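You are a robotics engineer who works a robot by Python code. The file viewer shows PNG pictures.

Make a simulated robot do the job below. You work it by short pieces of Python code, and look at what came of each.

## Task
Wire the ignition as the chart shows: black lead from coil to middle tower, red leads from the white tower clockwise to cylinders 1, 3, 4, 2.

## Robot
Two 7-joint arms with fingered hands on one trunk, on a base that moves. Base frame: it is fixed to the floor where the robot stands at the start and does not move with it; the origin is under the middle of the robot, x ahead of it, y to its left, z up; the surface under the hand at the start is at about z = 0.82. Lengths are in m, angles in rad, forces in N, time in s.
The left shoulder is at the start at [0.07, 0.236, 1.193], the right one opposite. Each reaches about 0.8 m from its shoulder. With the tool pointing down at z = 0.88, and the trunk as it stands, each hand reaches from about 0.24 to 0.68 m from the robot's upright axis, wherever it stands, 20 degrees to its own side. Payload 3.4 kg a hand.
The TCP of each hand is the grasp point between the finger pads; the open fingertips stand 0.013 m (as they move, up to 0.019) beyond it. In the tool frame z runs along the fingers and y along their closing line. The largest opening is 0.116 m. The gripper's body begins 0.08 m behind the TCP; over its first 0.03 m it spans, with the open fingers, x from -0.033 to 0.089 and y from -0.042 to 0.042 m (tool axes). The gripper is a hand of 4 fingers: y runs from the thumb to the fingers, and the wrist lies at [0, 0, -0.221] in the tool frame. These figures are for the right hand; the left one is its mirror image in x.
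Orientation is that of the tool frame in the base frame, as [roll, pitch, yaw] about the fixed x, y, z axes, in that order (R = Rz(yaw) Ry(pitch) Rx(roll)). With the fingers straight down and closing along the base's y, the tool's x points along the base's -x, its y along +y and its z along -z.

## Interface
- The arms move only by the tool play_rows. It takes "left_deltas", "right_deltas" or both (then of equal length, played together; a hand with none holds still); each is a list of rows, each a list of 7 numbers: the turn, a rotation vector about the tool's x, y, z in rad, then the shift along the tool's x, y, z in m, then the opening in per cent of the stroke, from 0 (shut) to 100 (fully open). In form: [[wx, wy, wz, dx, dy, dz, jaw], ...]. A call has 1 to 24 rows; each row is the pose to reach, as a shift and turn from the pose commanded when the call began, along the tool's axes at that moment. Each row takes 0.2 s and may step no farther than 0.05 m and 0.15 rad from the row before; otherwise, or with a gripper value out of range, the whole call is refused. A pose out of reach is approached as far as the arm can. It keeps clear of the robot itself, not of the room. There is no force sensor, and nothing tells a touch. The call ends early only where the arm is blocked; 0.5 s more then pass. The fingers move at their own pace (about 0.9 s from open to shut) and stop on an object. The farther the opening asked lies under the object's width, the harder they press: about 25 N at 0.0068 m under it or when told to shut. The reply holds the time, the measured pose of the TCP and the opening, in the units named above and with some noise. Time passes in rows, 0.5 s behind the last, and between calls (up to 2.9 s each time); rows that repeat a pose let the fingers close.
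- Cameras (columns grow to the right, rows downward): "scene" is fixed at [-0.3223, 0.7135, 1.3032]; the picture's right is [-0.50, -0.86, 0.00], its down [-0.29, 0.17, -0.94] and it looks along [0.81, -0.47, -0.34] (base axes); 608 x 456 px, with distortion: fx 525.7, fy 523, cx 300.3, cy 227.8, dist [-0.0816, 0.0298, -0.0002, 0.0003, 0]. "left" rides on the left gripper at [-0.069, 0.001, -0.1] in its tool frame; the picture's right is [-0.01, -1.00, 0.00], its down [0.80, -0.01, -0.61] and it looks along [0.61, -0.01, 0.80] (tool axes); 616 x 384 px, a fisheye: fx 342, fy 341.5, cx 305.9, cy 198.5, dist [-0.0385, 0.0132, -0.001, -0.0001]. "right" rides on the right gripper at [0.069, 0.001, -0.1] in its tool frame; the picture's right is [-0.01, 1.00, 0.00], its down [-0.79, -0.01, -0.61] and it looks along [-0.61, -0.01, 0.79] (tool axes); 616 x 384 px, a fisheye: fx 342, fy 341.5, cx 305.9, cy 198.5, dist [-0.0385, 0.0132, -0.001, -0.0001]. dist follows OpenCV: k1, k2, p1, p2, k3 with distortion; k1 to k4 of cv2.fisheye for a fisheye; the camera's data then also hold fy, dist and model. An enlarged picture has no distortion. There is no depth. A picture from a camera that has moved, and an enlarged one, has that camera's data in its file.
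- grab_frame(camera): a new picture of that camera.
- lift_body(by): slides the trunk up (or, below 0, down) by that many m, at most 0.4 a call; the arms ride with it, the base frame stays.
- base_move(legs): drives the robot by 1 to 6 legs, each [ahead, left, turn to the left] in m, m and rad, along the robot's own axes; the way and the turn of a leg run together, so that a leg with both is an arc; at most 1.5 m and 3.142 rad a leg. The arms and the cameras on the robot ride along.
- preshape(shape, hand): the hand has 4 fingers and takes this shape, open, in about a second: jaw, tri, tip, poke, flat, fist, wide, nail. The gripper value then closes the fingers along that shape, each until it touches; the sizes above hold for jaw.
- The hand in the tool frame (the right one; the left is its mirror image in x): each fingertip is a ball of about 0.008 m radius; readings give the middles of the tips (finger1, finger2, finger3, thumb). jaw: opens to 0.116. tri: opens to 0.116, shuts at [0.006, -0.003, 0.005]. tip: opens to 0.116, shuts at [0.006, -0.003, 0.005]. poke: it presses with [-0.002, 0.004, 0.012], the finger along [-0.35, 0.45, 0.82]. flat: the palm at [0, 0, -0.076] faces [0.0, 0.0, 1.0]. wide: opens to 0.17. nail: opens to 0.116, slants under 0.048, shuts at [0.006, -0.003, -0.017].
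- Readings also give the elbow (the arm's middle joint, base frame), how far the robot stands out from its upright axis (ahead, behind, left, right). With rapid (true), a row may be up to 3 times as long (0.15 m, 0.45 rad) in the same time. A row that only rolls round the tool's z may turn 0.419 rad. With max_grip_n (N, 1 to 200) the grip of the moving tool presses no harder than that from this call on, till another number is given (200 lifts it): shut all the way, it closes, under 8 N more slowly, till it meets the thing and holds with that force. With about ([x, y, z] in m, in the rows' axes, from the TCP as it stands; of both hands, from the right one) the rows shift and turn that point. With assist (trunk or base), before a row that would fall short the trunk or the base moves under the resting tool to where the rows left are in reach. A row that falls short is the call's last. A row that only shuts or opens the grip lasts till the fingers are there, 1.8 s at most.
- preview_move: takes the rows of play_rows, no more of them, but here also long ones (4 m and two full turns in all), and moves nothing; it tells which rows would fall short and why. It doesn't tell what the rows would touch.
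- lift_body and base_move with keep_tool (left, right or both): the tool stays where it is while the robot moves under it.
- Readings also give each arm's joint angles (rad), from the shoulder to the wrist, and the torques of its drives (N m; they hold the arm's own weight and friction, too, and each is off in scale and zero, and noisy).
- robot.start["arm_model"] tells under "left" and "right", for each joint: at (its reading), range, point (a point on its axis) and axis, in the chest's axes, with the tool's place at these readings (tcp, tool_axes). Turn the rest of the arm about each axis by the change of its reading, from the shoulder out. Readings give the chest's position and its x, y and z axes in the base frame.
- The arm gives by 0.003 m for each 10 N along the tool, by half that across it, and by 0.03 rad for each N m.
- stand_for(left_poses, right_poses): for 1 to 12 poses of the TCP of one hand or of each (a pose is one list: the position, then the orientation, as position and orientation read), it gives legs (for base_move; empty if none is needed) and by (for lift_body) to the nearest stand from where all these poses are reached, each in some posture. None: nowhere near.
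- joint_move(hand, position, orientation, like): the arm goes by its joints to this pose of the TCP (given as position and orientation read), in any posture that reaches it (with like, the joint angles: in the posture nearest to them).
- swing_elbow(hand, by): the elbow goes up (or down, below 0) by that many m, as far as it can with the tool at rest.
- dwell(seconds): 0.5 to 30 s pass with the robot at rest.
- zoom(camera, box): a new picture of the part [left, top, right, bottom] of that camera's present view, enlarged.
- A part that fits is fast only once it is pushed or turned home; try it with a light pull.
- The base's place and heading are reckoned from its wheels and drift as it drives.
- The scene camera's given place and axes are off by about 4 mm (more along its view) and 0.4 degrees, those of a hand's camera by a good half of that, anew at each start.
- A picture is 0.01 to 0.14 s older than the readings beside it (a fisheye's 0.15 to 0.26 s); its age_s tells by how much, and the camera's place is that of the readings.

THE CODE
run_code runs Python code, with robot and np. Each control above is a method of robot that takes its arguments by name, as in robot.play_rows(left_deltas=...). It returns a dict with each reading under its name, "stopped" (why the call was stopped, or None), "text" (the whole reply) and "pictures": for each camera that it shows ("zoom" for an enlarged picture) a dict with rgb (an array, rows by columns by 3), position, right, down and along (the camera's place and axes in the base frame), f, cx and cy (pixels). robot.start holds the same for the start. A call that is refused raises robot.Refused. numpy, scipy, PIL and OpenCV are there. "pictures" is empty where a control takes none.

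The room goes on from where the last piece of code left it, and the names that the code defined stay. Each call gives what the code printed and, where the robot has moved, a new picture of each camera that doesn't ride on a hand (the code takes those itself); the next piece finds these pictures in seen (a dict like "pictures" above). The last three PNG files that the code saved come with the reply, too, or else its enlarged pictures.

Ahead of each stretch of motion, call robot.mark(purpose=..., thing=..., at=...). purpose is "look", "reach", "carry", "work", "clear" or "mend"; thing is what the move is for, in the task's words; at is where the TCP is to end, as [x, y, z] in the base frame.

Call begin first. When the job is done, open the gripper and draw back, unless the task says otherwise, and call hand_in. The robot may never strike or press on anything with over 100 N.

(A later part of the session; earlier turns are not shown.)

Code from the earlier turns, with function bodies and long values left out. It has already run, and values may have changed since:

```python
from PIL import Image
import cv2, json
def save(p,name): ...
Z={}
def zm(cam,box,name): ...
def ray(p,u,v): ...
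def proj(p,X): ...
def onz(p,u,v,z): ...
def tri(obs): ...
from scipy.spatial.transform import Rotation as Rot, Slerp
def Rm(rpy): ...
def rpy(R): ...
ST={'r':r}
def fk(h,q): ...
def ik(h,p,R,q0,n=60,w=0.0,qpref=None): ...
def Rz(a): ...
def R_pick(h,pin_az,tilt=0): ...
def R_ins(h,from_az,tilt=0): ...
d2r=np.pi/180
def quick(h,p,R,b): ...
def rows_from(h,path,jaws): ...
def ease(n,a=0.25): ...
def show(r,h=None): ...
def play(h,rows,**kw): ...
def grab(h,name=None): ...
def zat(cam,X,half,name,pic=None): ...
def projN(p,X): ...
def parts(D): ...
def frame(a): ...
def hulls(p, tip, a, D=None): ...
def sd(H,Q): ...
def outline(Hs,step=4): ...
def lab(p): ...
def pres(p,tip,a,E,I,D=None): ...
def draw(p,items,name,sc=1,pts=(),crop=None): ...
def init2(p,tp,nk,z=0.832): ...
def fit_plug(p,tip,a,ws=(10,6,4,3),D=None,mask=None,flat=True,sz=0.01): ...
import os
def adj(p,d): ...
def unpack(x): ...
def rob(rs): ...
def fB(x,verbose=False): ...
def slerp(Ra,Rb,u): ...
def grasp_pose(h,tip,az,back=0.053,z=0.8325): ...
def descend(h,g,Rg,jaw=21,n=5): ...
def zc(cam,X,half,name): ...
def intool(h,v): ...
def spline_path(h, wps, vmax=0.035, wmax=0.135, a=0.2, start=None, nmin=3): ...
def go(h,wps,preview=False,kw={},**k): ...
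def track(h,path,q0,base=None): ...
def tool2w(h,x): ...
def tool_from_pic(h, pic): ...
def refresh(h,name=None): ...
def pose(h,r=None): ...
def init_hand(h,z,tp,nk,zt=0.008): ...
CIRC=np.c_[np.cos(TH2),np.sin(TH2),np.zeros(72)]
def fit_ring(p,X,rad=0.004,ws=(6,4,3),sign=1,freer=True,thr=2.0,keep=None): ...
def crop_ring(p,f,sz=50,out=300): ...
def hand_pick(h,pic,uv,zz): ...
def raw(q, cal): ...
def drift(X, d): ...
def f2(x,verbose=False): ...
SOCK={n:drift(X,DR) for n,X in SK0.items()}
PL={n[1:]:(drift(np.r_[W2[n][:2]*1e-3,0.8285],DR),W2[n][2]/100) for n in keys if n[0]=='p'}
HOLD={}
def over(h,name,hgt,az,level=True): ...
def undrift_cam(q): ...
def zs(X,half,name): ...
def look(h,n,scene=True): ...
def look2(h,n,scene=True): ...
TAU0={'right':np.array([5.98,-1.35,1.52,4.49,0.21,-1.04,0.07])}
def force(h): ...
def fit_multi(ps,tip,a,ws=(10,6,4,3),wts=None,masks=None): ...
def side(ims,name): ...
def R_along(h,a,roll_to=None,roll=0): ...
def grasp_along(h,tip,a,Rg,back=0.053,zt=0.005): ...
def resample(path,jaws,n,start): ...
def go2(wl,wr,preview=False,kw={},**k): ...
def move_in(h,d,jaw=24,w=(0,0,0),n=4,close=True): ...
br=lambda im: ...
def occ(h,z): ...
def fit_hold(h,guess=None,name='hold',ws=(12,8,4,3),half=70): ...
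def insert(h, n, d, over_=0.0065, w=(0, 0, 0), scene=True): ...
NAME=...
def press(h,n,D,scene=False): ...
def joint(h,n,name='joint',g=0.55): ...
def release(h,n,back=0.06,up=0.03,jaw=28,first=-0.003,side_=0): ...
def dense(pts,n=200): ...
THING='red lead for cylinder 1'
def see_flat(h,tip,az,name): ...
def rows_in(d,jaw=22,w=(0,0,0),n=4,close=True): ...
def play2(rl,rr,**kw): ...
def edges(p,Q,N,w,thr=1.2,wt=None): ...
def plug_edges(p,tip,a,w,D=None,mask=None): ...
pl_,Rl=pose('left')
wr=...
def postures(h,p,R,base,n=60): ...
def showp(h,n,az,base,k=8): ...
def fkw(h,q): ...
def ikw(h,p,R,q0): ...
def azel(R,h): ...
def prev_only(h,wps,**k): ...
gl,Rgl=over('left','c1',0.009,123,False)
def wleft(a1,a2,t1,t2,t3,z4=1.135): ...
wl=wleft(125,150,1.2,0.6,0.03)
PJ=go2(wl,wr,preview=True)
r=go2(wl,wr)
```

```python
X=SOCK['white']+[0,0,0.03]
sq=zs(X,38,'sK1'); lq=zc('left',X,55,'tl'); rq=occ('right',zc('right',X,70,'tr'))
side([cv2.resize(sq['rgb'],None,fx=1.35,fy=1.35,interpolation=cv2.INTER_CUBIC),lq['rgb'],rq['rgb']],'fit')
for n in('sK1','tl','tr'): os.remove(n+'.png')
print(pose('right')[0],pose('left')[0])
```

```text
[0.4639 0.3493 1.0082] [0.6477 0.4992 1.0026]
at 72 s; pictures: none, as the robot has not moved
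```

View /workdir/runs/start0/fit.png

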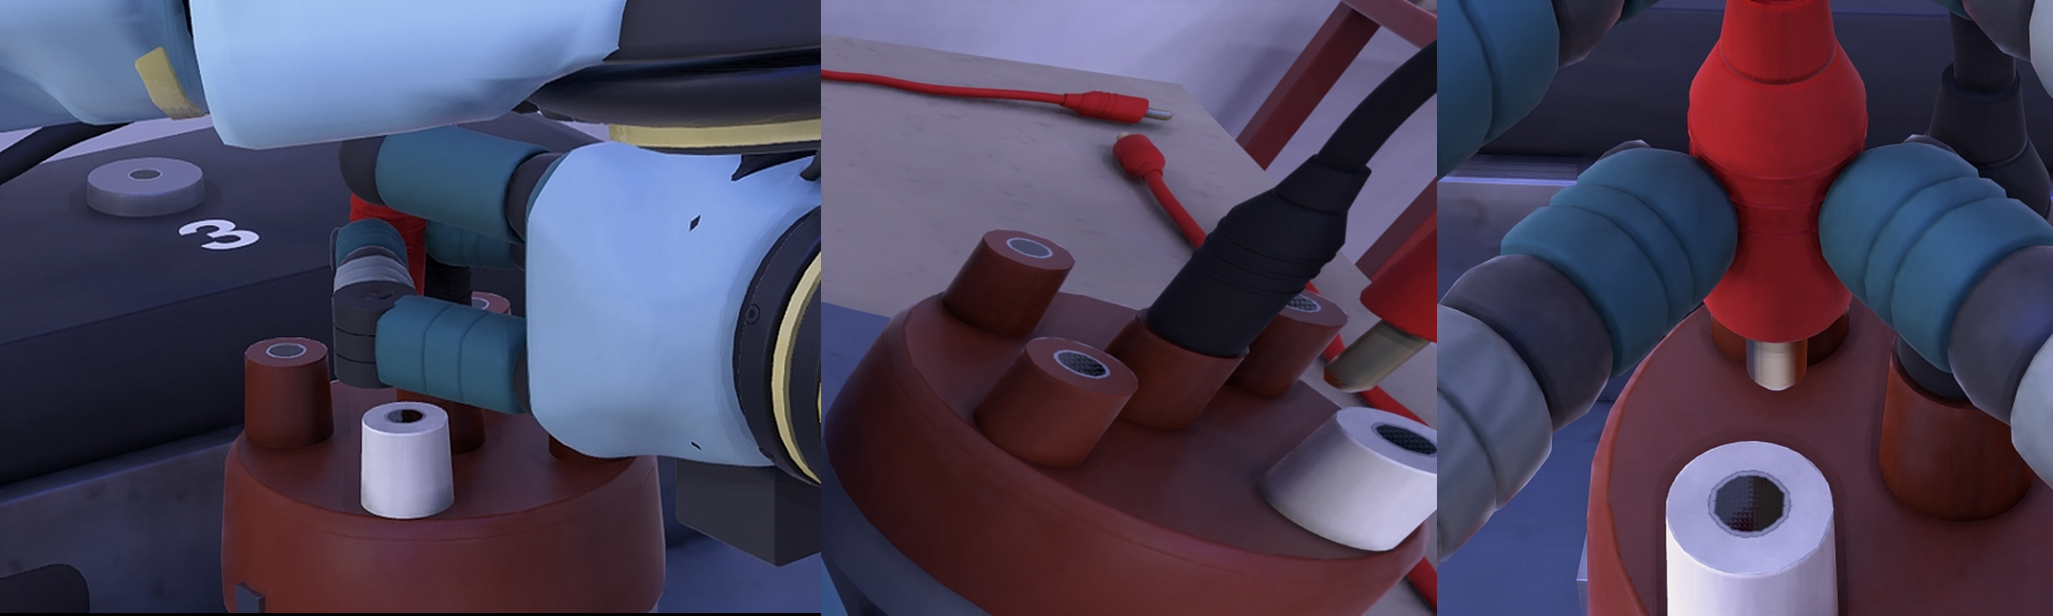

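```python
rq=occ('right',zc('right',X+[0,0,0.012],78,'tr')); os.remove('tr.png')
rq0=Z['tr']
pr,Rr=pose('right')
v=fit_plug(rq,pr+Rr@np.array([-0.052,0,0.013]),Rr@np.array([-1,0,0.17]),ws=(20,12,8,4,3),flat=False,sz=0.05); print(v['tip'],v['a'],v['res'],intool('right',v))
fr=fit_ring(rq,SOCK['white'],ws=(30,14,6,3),sign=1); print('ring r',fr['X'],fr['rad'],fr['n'])
fl=fit_ring(lq,SOCK['white'],ws=(20,10,6,3),sign=1,keep=lambda E:E[:,0]<612); print('ring l',fl['X'],fl['rad'],fl['n'])
side([draw(rq,[v],None,pts=projN(rq,fr['X']+fr['rad']*CIRC[::2])),draw(lq,[v],None,pts=projN(lq,fl['X']+fl['rad']*CIRC[::2]))],'fit2')
```

```text
[0.4729 0.3516 0.9648] [ 0.304   0.072  -0.9499] 0.7746473968960386 (array([-43.4,  -0.3,   9.3]), array([-0.949, -0.007,  0.314]))
ring r [0.4655 0.3534 0.9501] 0.003937584383731866 72
ring l [0.465  0.3499 0.9501] 0.0040298671627451935 61
at 72 s; pictures: fit2.png
```

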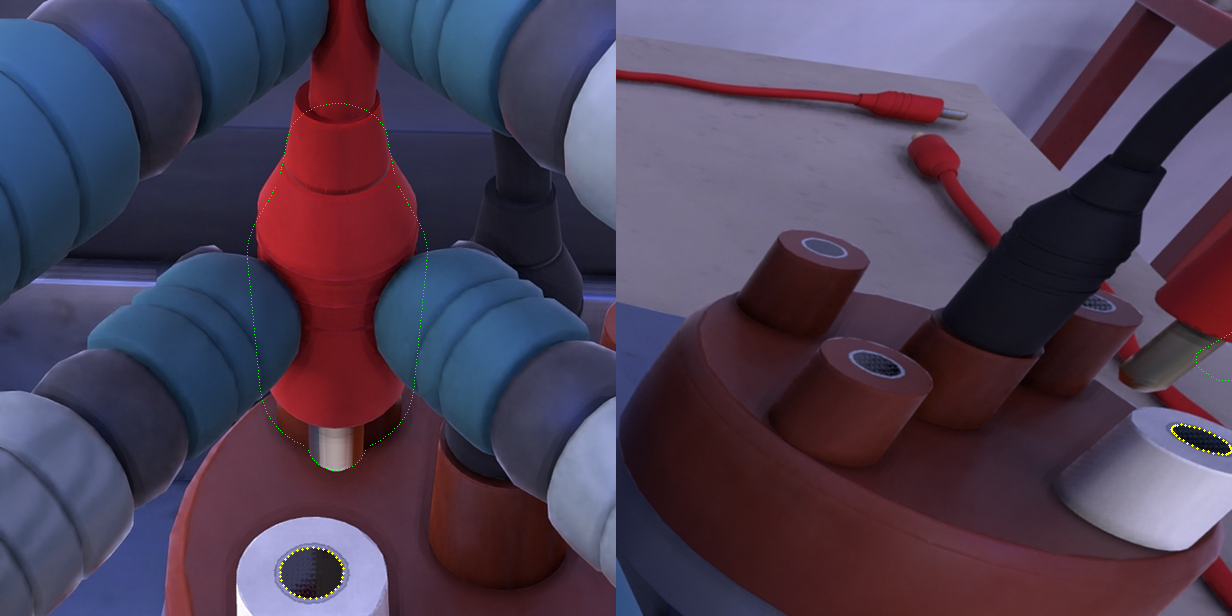

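```python
def tie(q,Xseen,Xtrue):
    q=dict(q); q['position']=np.array(q['position'])+(Xtrue-Xseen); return q
lq2=tie(lq,fl['X'],fr['X'])
t,e=tri([(rq,335,458),(lq2,519,381)]); print(t,e,Rr.T@(t-pr))
o_,d_=ray(rq,339,101); b=(o_-t)@d_; c=(o_-t)@(o_-t)-0.058**2; cand=[o_+d_*(-b+sg*np.sqrt(b*b-c)) for sg in(1,-1)]
print([Rr.T@(t-n)/0.058 for n in cand])
a=t-cand[1]; 
v=fit_multi([rq,lq2],t,a,ws=(8,5,3)); print(v,intool('right',v),'tip-hole',Rr.T@(v['tip']-fr['X'])*1e3)
side([draw(rq,[v],None),draw(lq2,[v],None)],'fit2')
```

```text
[0.4786 0.3527 0.9576] [0.00044809287464533053, 0.00044809287464550997] [-0.0505 -0.0002  0.0152]
[array([-0.3567, -0.018 , -0.934 ]), array([-0.9879, -0.0103,  0.1547])]
{'tip': array([0.4791, 0.3532, 0.9572]), 'a': array([ 0.1182,  0.0377, -0.9923]), 'off': array([[ 1.6061,  0.3904],
       [ 0.5443, -1.6173]])} (array([-51. ,  -0.6,  15.7]), array([-0.992, -0.013,  0.126])) tip-hole [ 7.0391  3.0172 13.2313]
at 72 s; pictures: fit2.png
```

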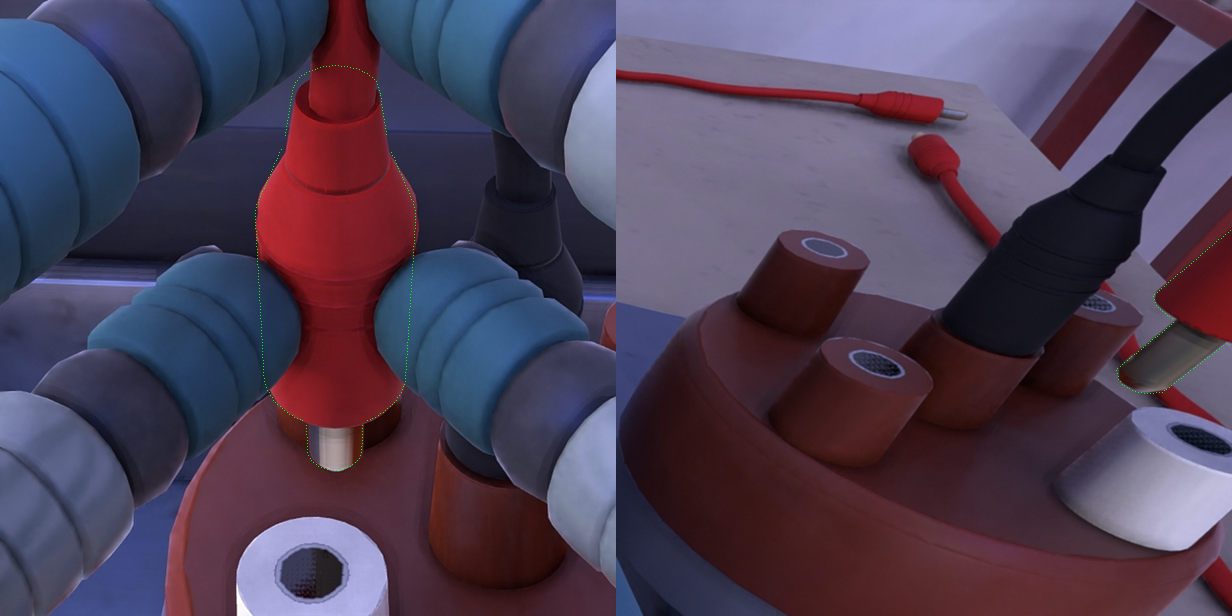

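```python
HOLD['right']=(np.array([-0.0508,-0.0005,0.0156]),np.array([-0.989,-0.012,0.146]))
def align(h,hole,hgt,n=3,level=True):
    p,R=pose(h); t,a=HOLD[h]; a=a/np.linalg.norm(a); Rn=R
    if level:
        ax=np.cross(R@a,[0,0,-1.]); s_=np.linalg.norm(ax); Rn=Rot.from_rotvec(ax/s_*np.arcsin(s_)).as_matrix()@R
    tip0=p+R@t; tip1=np.array(hole)+[0,0,hgt]; path=[]
    for u in ease(n,0.35):
        Ru=slerp(R,Rn,u); path.append((tip0+(tip1-tip0)*u-Ru@t,Ru))
    return path
path=align('right',fr['X'],0.0065,4)
robot.mark(purpose='carry',thing=THING+' to the white tower',at=path[-1][0].tolist())
r=play('right',rows_from('right',path,[0]*len(path))); show(r,'right')
def look_two(h,n,other=None,ws=(10,6,4,3),half=78):
    p,R=pose(h); t,a=HOLD[h]; S=SOCK[n]
    rq=occ(h,zc(h,p+R@(t-0.022*a),half,'tr')); os.remove('tr.png')
    fr=fit_ring(rq,S,ws=(30,14,6,3)); print('ring',fr['X'],round(fr['rad']*1e3,2),fr['n'],'vs map',np.round((fr['X']-S)*1e3,1))
    v1=fit_plug(rq,p+R@t,R@a,ws=ws,flat=False,sz=0.05); print('one view: hold',intool(h,v1),'res',round(v1['res'],2),'tip-hole',np.round(R.T@(v1['tip']-fr['X'])*1e3,1),'axis',v1['a'].round(3))
    ims=[draw(rq,[v1],None,pts=projN(rq,fr['X']+fr['rad']*CIRC[::2]))]; v=v1; oq=None
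    if other:
        oq=zs(S+[0,0,0.015],38,'tl') if other=='scene' else zc(other,S+[0,0,0.015],45,'tl'); os.remove('tl.png')
        try:
            fl=fit_ring(oq,S,ws=(20,10,6,3) if other!='scene' else (5,3,2),freer=other!='scene'); oq=tie(oq,fl['X'],fr['X']); print('other ring',fl['X'],round(fl['rad']*1e3,2),fl['n'])
            v=fit_multi([rq,oq],v1['tip'],v1['a'],ws=(12,8,5,3)); print('two views: hold',intool(h,v),'tip-hole',np.round(R.T@(v['tip']-fr['X'])*1e3,1),'axis',v['a'].round(3),v['off'].round(1).tolist())
        except Exception as e: print('other failed',e)
        ims.append(draw(oq,[v],None,pts=projN(oq,fr['X']+fr['rad']*CIRC[::4])))
    side(ims,'fit2'); return v1,v,fr,rq,oq
v1,v,fr,rq,oq=look_two('right','white','left')
```

```text
stopped : None
time : 73.5
right_position : [0.4583, 0.351, 1.0096]
right_orientation : [3.062, -1.426, 0.293]
right_finger_gap : 0.001
right_shape : tip
right_fingertips : [[0.0193, 0.0099, 0.0066], [-0.0188, 0.0128, 0.0042], [-0.0183, -0.0116, 0.0039], [0.0182, -0.0086, 0.0062]]
right_joint angles : [1.379, -0.086, -1.948, 1.932, -0.089, -1.84, -2.838]
right_joint torques : [7.58, -1.9, 4.75, 0.07, -0.58, -0.34, 0.08]
right_elbow : [0.3653, 0.0422, 1.1307]
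right joints allow a turn about the tool's z of : [5.236, -0.698]
robot x, y, heading : [0.0299, 0.2246, 0.008]
chest position : [0.0338, 0.2262, 1.1932]
ring [0.4683 0.3538 0.9501] 3.99 72 vs map [0.4 2.3 0. ]
one view: hold (array([-51.3,  -0.5,  16.4]), array([-0.991, -0.012,  0.136])) res 0.82 tip-hole [ 9.1  0.3 -1.5] axis [-0.008 -0.002 -1.   ]
other ring [0.4648 0.35   0.9501] 4.07 68
two views: hold (array([-51.8,  -0.3,  16.9]), array([-0.991, -0.011,  0.131])) tip-hole [ 8.7  0.5 -1. ] axis [-0.011 -0.004 -1.   ] [[-1.3, 0.8], [-1.8, 0.1]]
at 73 s; pictures: scene, fit2.png
```

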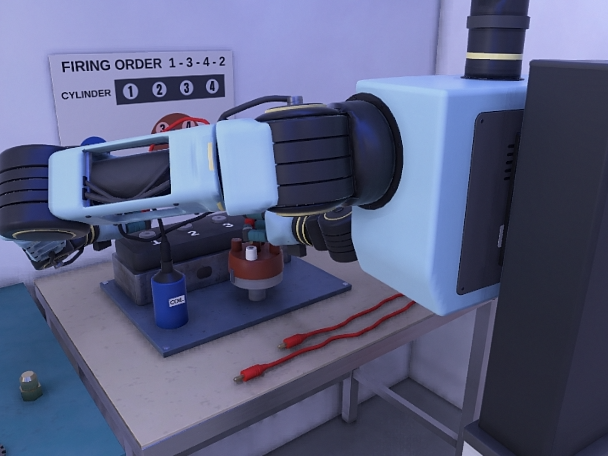

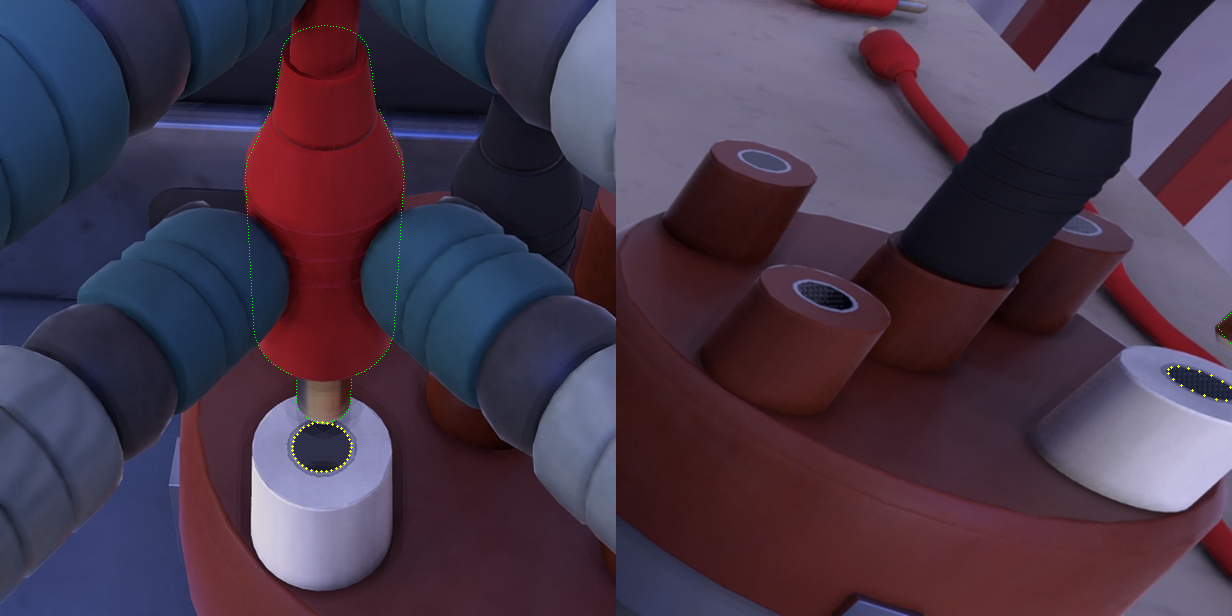

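```python
def look2(h,n,scene=False):
    z,im=joint(h,n,g=0.7); p,R=pose(h); t,a=HOLD[h]
    z2=zc(h,p+R@(t-0.03*a),80,'tr'); os.remove('tr.png'); side([z2['rgb'],im],'joint'); print('TCP',p,ST['r'][h+'_fingertips'])
    if scene: q=zs(SOCK[n]+[0,0,0.012],38,'sK1'); draw(q,[],'sK1',sc=2)
HOLD['right']=(np.array([-0.0515,-0.0004,0.0166]),np.array([-0.991,-0.011,0.134]))
insert('right','white',[0.0089,0.0004,-0.0012],over_=0.010,scene=False)
```

```text
entered: asked 14.0 went 11.9 force [ 2.5  1.3 -3.7]
pressed: asked 35.0 went 28.1 seat at 25.0 force [  3.3   1.5 -19.7]
TCP [0.4576 0.352  0.982 ] [[0.0193, 0.0099, 0.0066], [-0.0195, 0.01, 0.0033], [-0.0188, -0.0088, 0.0031], [0.0188, -0.0079, 0.006]]
at 76 s; pictures: scene, joint.png
```

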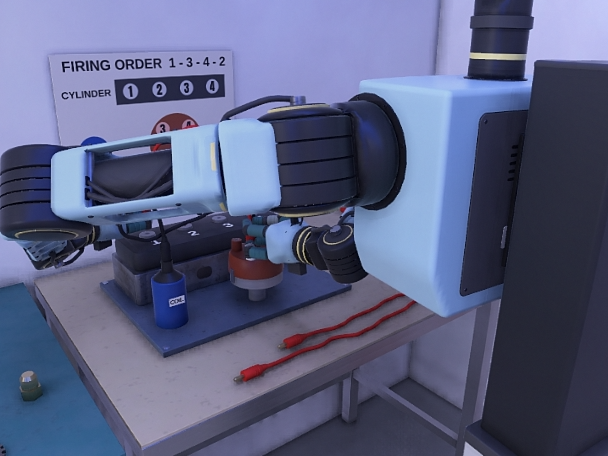

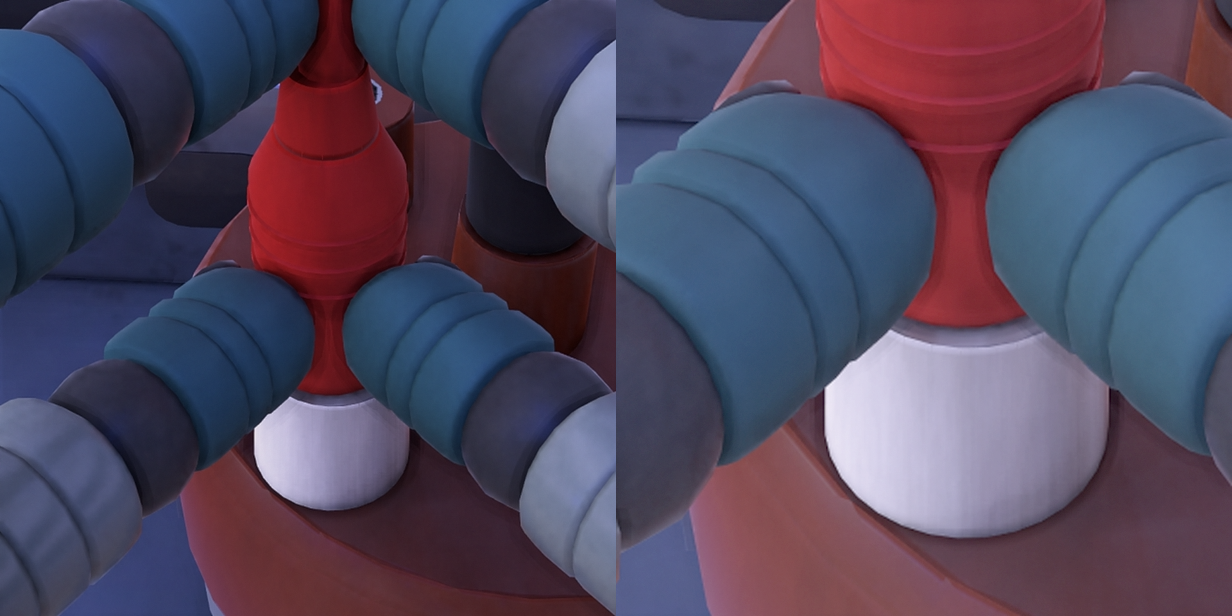

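```python
lq=zc('left',SOCK['white']+[0,0,0.01],36,'tl'); Image.fromarray(br(lq['rgb'])).save('tl.png')
sq=zs(SOCK['white']+[0,0,0.012],38,'sK1')
```

```text
at 76 s; pictures: tl.png, sK1.png
```

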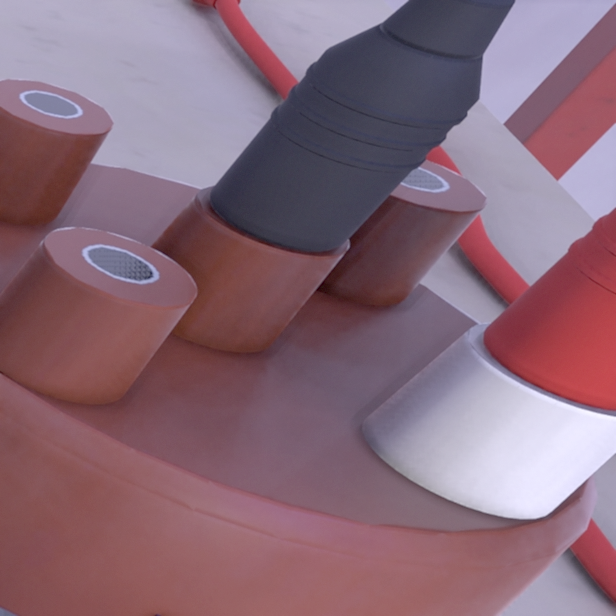

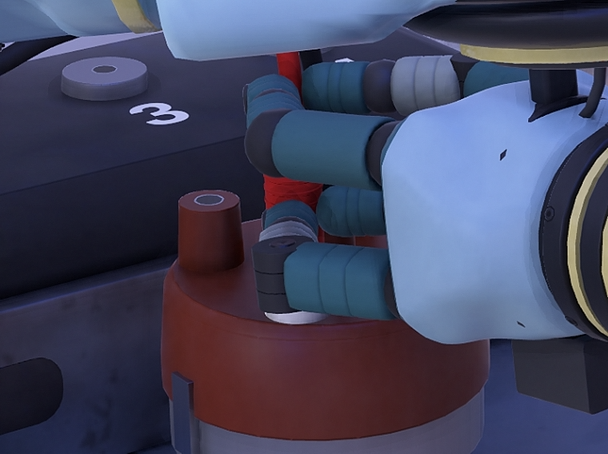

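```python
def pull(h,D):
    p0,R0=pose(h); up=R0.T@np.array([0,0,1.])
    r=play(h,[[0,0,0,*map(float,up*x),0] for x in (0.35*D,0.75*D,D)]); print('pull: z',r[h+'_position'][2],'force',force(h)); return r
robot.mark(purpose='work',thing='light pull on the '+THING+' in the white tower',at=(pose('right')[0]+[0,0,0.003]).tolist())
pull('right',0.0115)
lq=zc('left',SOCK['white']+[0,0,0.01],36,'tl'); Image.fromarray(br(lq['rgb'])).save('joint.png')
HOLD['left']=(np.array([0.052,-0.0017,0.007]),np.array([1,0,0.]))
v1,v,fr,rq,oq=look_two('left','c1','right',ws=(20,12,8,4,3))
```

```text
pull: z 0.9858 force [5.2 1.5 3.4]
ring [0.6479 0.4905 0.9445] 4.04 72 vs map [ 0.1 -1.1  0. ]
one view: hold (array([53.7, -2. ,  8.2]), array([ 0.992, -0.007, -0.125])) res 0.73 tip-hole [-5.1  2.   1.5] axis [-0.071  0.102 -0.992]
other ring [0.6503 0.4948 0.9445] 3.97 72
two views: hold (array([52.6, -2.3, 10.1]), array([ 1.   , -0.007,  0.002])) tip-hole [-6.2  1.7  3.4] axis [-0.001 -0.004 -1.   ] [[-2.2, -0.5], [5.0, 3.1]]
at 77 s; pictures: scene, joint.png, fit2.png
```

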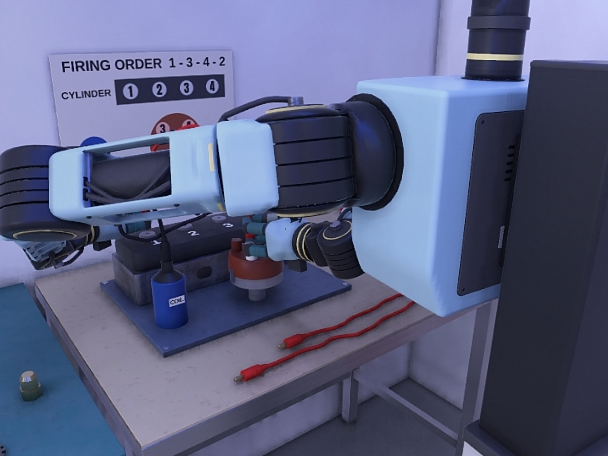

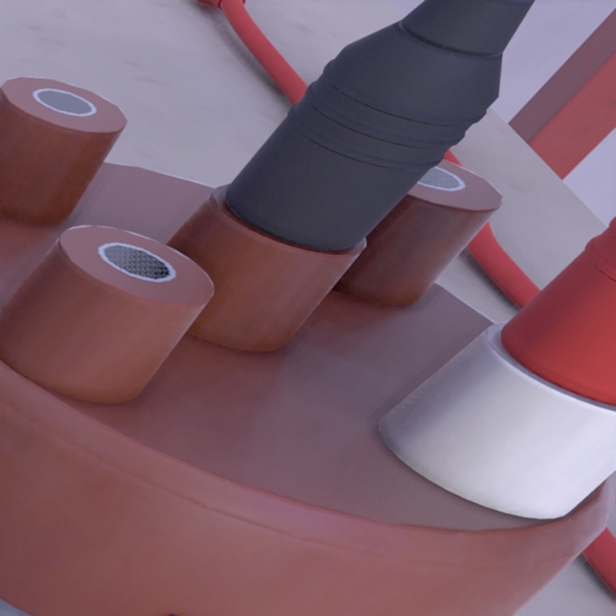

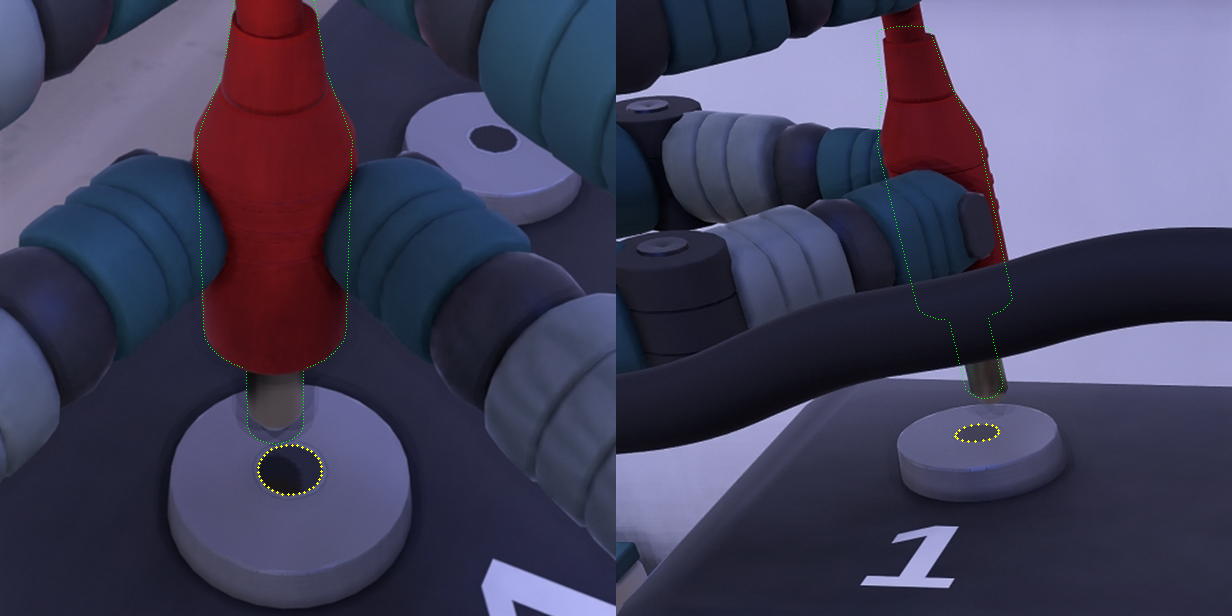

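```python
pl_,Rl=pose('left')
t,e=tri([(rq,276,420),(oq,373,394)]); nk,e2=tri([(rq,275,19),(oq,294,37)]); a=(t-nk); print(np.linalg.norm(a),e,e2); a/=np.linalg.norm(a)
print('hold',Rl.T@(t-pl_)*1e3,Rl.T@a,'tip-hole',Rl.T@(t-fr['X'])*1e3,'axis',a)
side([draw(rq,[dict(tip=t,a=a)],None),draw(oq,[dict(tip=t,a=a)],None)],'fit2')
```

```text
0.05766842553776496 [0.0004239761221301394, 0.00042397612213046493] [5.614270645321455e-05, 5.614270645308362e-05]
hold [53.1056 -2.1009 10.436 ] [ 0.9999 -0.0052 -0.0096] tip-hole [-5.6909  1.9007  3.7048] axis [-0.0064  0.0071 -1.    ]
at 77 s; pictures: fit2.png
```

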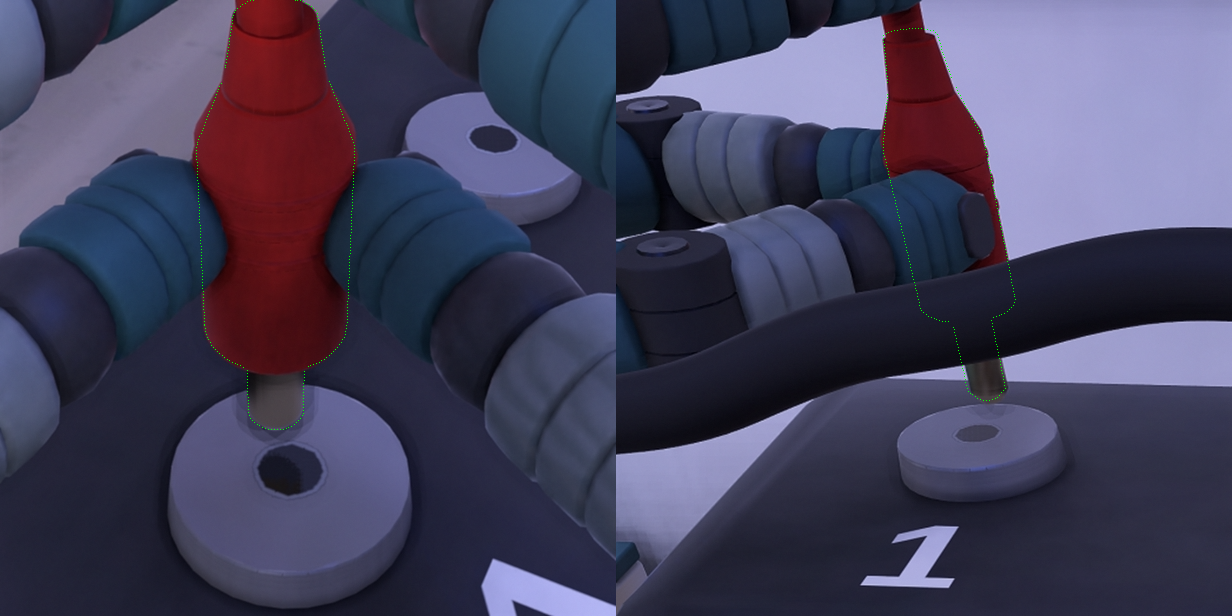

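```python
HOLD['left']=(Rl.T@(t-pl_),Rl.T@a)
def insert(h,n,d,over_=0.010,other=None,scene=False,w=(0,0,0)):
    p0,R0=pose(h); dn=R0.T@np.array([0,0,-1.]); hgt=-(np.array(d)@dn); lat=-(np.array(d)+hgt*dn)
    robot.mark(purpose='work',thing=THING+' into '+NAME[n],at=(p0+R0@(lat+dn*(hgt+0.016))).tolist())
    z0=(ST['r'][h+'_position'][2]+p0[2])/2; TAU0[h]=np.array(ST['r'][h+'_joint torques'])
    xs_=(0.1*hgt,0.35*hgt,0.7*hgt,hgt+0.0015,hgt+0.005) if np.linalg.norm(lat)>0.002 else (0.3*hgt,0.65*hgt,hgt+0.001,hgt+0.005)
    rows=[list(map(float,[*w,*(lat+dn*x),0])) for x in xs_]
    if other is None: r=play(h,rows)
    else:
        orow=(other+[other[-1]]*5)[:len(rows)]; r=play2(rows,orow) if h=='left' else play2(orow,rows)
    Fz=force(h); went=z0-r[h+'_position'][2]
    print('entered: asked',round((hgt+0.005)*1e3,1),'went',round(went*1e3,1),'force',Fz)
    if Fz[2]<-8.5 or went<hgt+0.0015:
        print('NOT IN'); return look2(h,n,scene)
    D=0.011+over_
    r=play(h,[[0,0,0,*map(float,dn*x),0] for x in (0.004,0.009,0.015,D-0.002,D)]); went=z0-r[h+'_position'][2]
    print('pressed: asked',round((hgt+0.005+D)*1e3,1),'went',round(went*1e3,1),'seat at',round((hgt+0.016)*1e3,1),'force',force(h))
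    return look2(h,n,scene)
insert('left','c1',[-0.0057,0.0019,0.0037],other=[[0,0,0,-0.001,0,0,12],[0,0,0,-0.001,0,0,20]])
oq2=zc('right',SOCK['c1']+[0,0,0.015],40,'tl')
```

```text
entered: asked 10.7 went 9.8 force [-0.2 -1.  -1.7]
pressed: asked 31.7 went 22.8 seat at 21.7 force [ -0.5  -1.9 -17. ]
TCP [0.6428 0.5003 0.9789] [[-0.0195, 0.0101, 0.0048], [0.0194, 0.0117, 0.0046], [0.0186, -0.0122, 0.004], [-0.0193, -0.0087, 0.0047]]
at 80 s; pictures: scene, joint.png, tl.png
```

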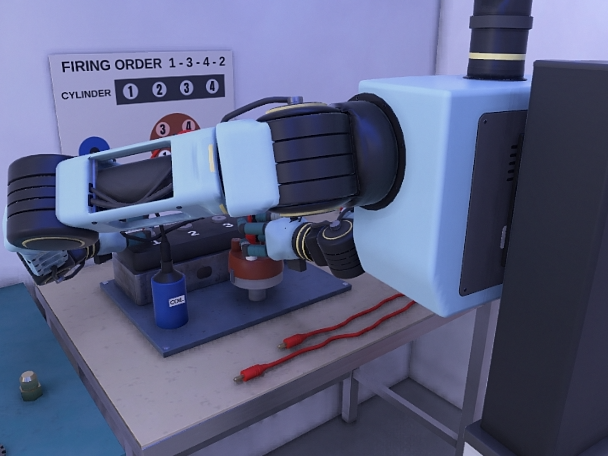

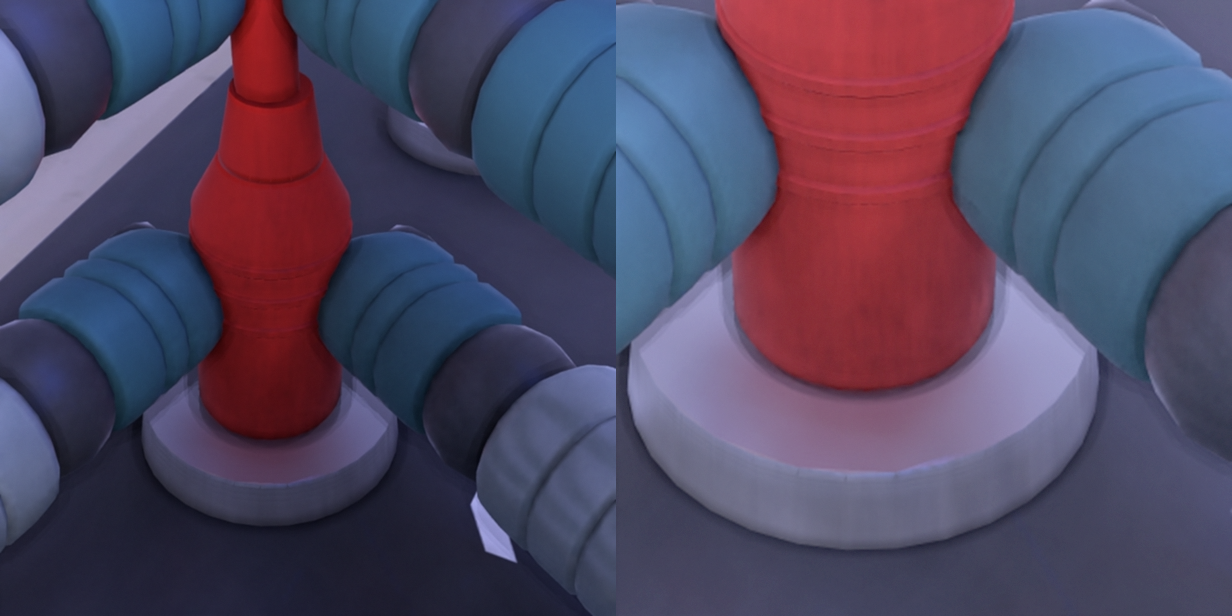

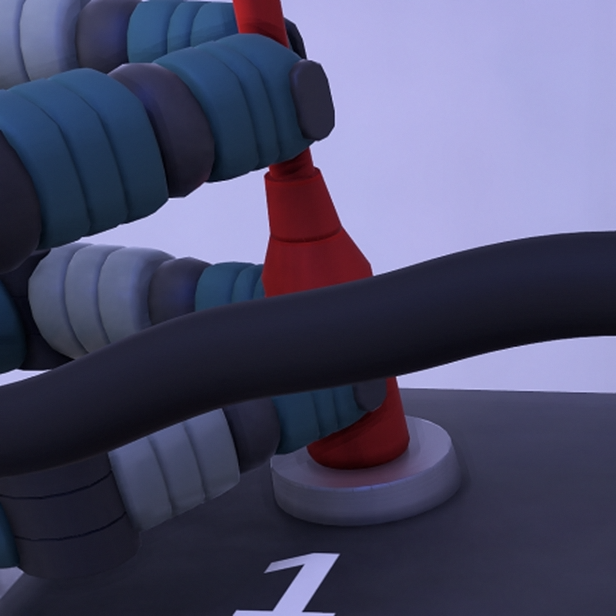

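```python
robot.mark(purpose='work',thing='light pull on the '+THING+' in cylinder 1',at=(pose('left')[0]+[0,0,0.003]).tolist())
pull('left',0.012)
z,im=joint('left','c1',g=0.7); oq2=zc('right',SOCK['c1']+[0,0,0.015],40,'tl'); os.remove('tl.png'); side([im,br(oq2['rgb'])],'joint')
p=refresh('right'); pl=refresh('left'); side([pl['rgb'],p['rgb']],'both')
```

```text
pull: z 0.9808 force [1.6 1.6 6.1]
at 81 s; pictures: scene, joint.png, both.png
```

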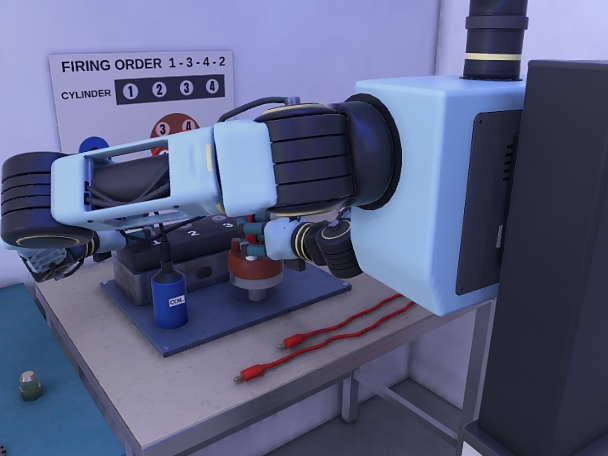

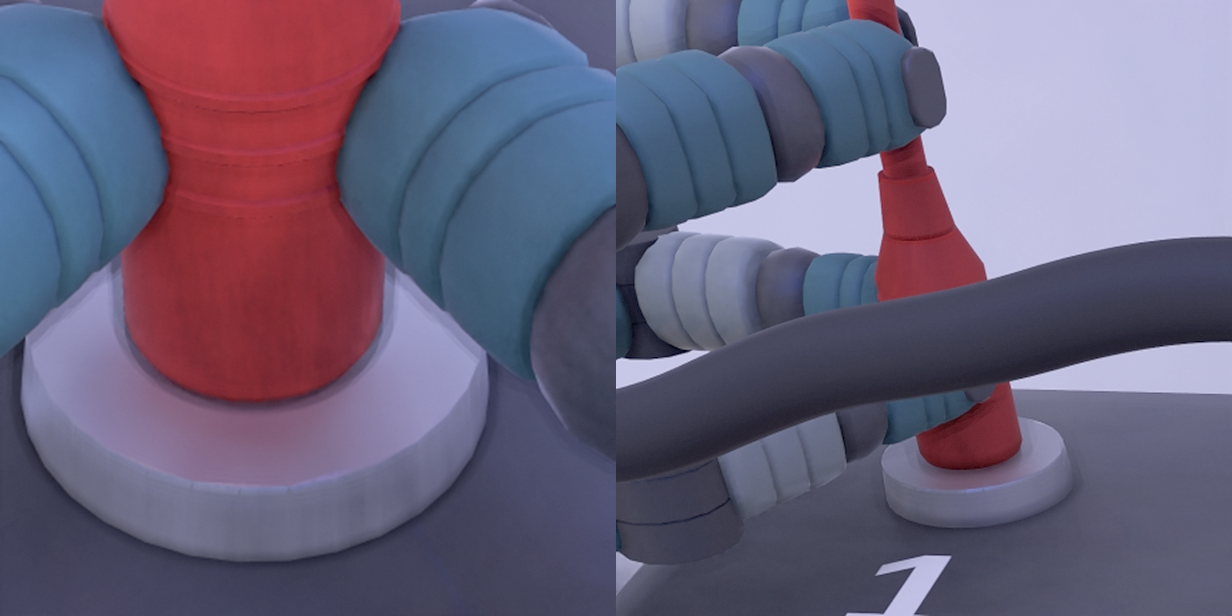

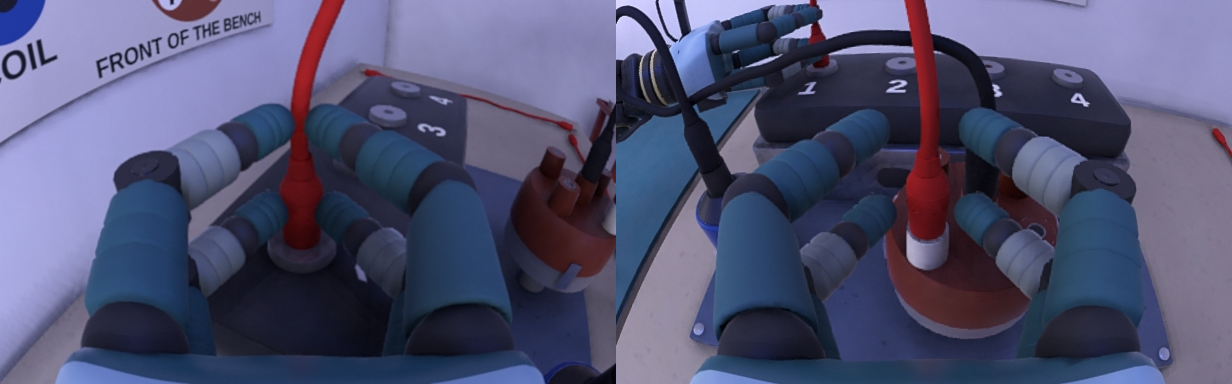

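```python
gL,RL=grasp_pose('left',PL['B'][0]+[-0.002,0,0],PL['B'][1],z=0.8335); gR,RR_=grasp_pose('right',*PL['B2'],z=0.8335); print(gL,gR)
pl_,Rl=pose('left'); pr,Rr=pose('right')
wl=[(pl_-0.045*Rl[:,2]+[0,0,0.015],Rl,22),(np.array([0.58,0.56,1.11]),R_ins('left',138*d2r,0.1)),(np.array([0.48,0.57,1.14]),R_ins('left',135*d2r,0.7)),(np.array([0.38,0.48,1.07]),R_ins('left',115*d2r,1.35)),(gL+[0,0.01,0.12],RL),(gL+[0,0,0.055],RL,22)]
wr=[(pr+[-0.022,-0.004,0.022],Rr,22),(np.array([0.425,0.30,1.06]),R_ins('right',-140*d2r,0.3)),(np.array([0.45,0.10,1.01]),slerp(R_ins('right',-105*d2r),RR_,0.55)),(gR+[0,0.0,0.09],RR_),(gR+[0,0,0.055],RR_,22)]
PJ=go2(wl,wr,preview=True)
for h in PJ:
    for (q,e,el),(p_,_) in list(zip(track(h,PJ[h][0],ST['r'][h+'_joint angles']),PJ[h][0]))[::3]: print(h,p_.round(3),q.round(2),round(e,4),el.round(3))
```

```text
[0.3315 0.3212 0.8335] [ 0.3931 -0.1102  0.8335]
24 rows: left hand would fall short: row 6, 7, 8, 9, 10, 11, 12, 13, 14, 15, 16, 17, 18, 19, 20, 21, 22, 23, 24 (row 6: joint 5 at its end (1 is at the shoulder); short by 0.025 m and 0.052 rad; the last pose is in reach with the trunk moved by -0.15 m; with assist the robot looks for a place from which the rows are in reach)
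right hand would fall short: row 8, 12, 13, 14, 15, 16, 17, 18, 19, 20, 21, 22, 23, 24 (row 8: joint 4 at its end (1 is at the shoulder); short by 0.007 m and 0.035 rad; another posture of the arm reaches the last pose; with assist the robot looks for a place from which the rows are in reach)
left fingertips at the last pose, as now bent (base frame): [[0.345, 0.304, 0.885], [0.341, 0.342, 0.886], [0.317, 0.338, 0.885], [0.326, 0.302, 0.885]]
right fingertips at the last pose, as now bent (base frame): [[0.409, -0.09, 0.885], [0.415, -0.128, 0.885], [0.375, -0.133, 0.885], [0.37, -0.096, 0.884]]
left [0.641 0.505 0.982] [ 1.32  1.01 -1.91  1.11 -2.63 -1.02 -0.66] 0.0 [0.259 0.682 1.141]
left [0.605 0.549 1.034] [ 1.47  1.3  -1.93  1.4  -2.73 -0.91 -0.57] 0.0001 [0.196 0.72  1.172]
left [0.552 0.565 1.125] [ 0.14  1.98 -0.47  1.9  -2.65 -0.6  -0.39] 0.0 [0.11 0.72 1.29]
left [0.487 0.57  1.14 ] [ 0.14  2.51 -0.53  2.01 -2.72 -0.77 -0.11] 0.0 [0.094 0.636 1.406]
left [0.428 0.543 1.119] [ 0.06  2.57 -0.5   2.08 -2.86 -0.79 -0.13] 0.073 [0.111 0.624 1.415]
left [0.375 0.471 1.063] [-0.07  2.57 -0.42  2.48 -2.86 -0.32 -0.37] 0.1407 [0.14  0.623 1.413]
left [0.34  0.371 1.002] [-0.44  2.57 -0.09  2.51 -2.86 -0.07 -0.44] 0.1622 [0.221 0.616 1.387]
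left [0.331 0.323 0.911] [-1.15  2.57  0.98  2.35 -1.56  1.08 -1.34] 0.0019 [0.327 0.594 1.276]
right [0.455 0.354 0.989] [ 1.38 -0.12 -2.02  1.88 -0.07 -1.83 -2.76] 0.0 [0.363 0.052 1.131]
right [0.429 0.334 1.038] [ 1.51  0.04 -1.94  2.19 -0.01 -1.79 -2.83] 0.0 [0.375 0.008 1.167]
right [0.425 0.297 1.06 ] [ 1.73  0.52 -1.97  2.48  0.05 -1.18 -2.93] 0.0001 [ 0.352 -0.119  1.222]
right [0.433 0.235 1.05 ] [ 2.2   0.84 -2.37  2.46  0.05 -0.35 -3.  ] 0.0002 [ 0.275 -0.198  1.294]
right [0.446 0.158 1.028] [ 2.37  0.98 -2.54  2.23 -0.6   0.37 -2.64] 0.0001 [ 0.235 -0.227  1.295]
right [0.444 0.054 0.998] [ 2.43  1.13 -2.56  2.13 -0.93  0.84 -2.61] 0.0 [ 0.206 -0.249  1.276]
right [ 0.415 -0.049  0.971] [ 2.49  1.36 -2.57  2.18 -1.34  1.25 -2.55] 0.0 [ 0.166 -0.273  1.236]
right [ 0.393 -0.11   0.909] [ 2.32  1.47 -2.57  2.2  -1.66  1.33 -2.58] 0.0 [ 0.15  -0.279  1.205]
at 81 s; pictures: scene
```

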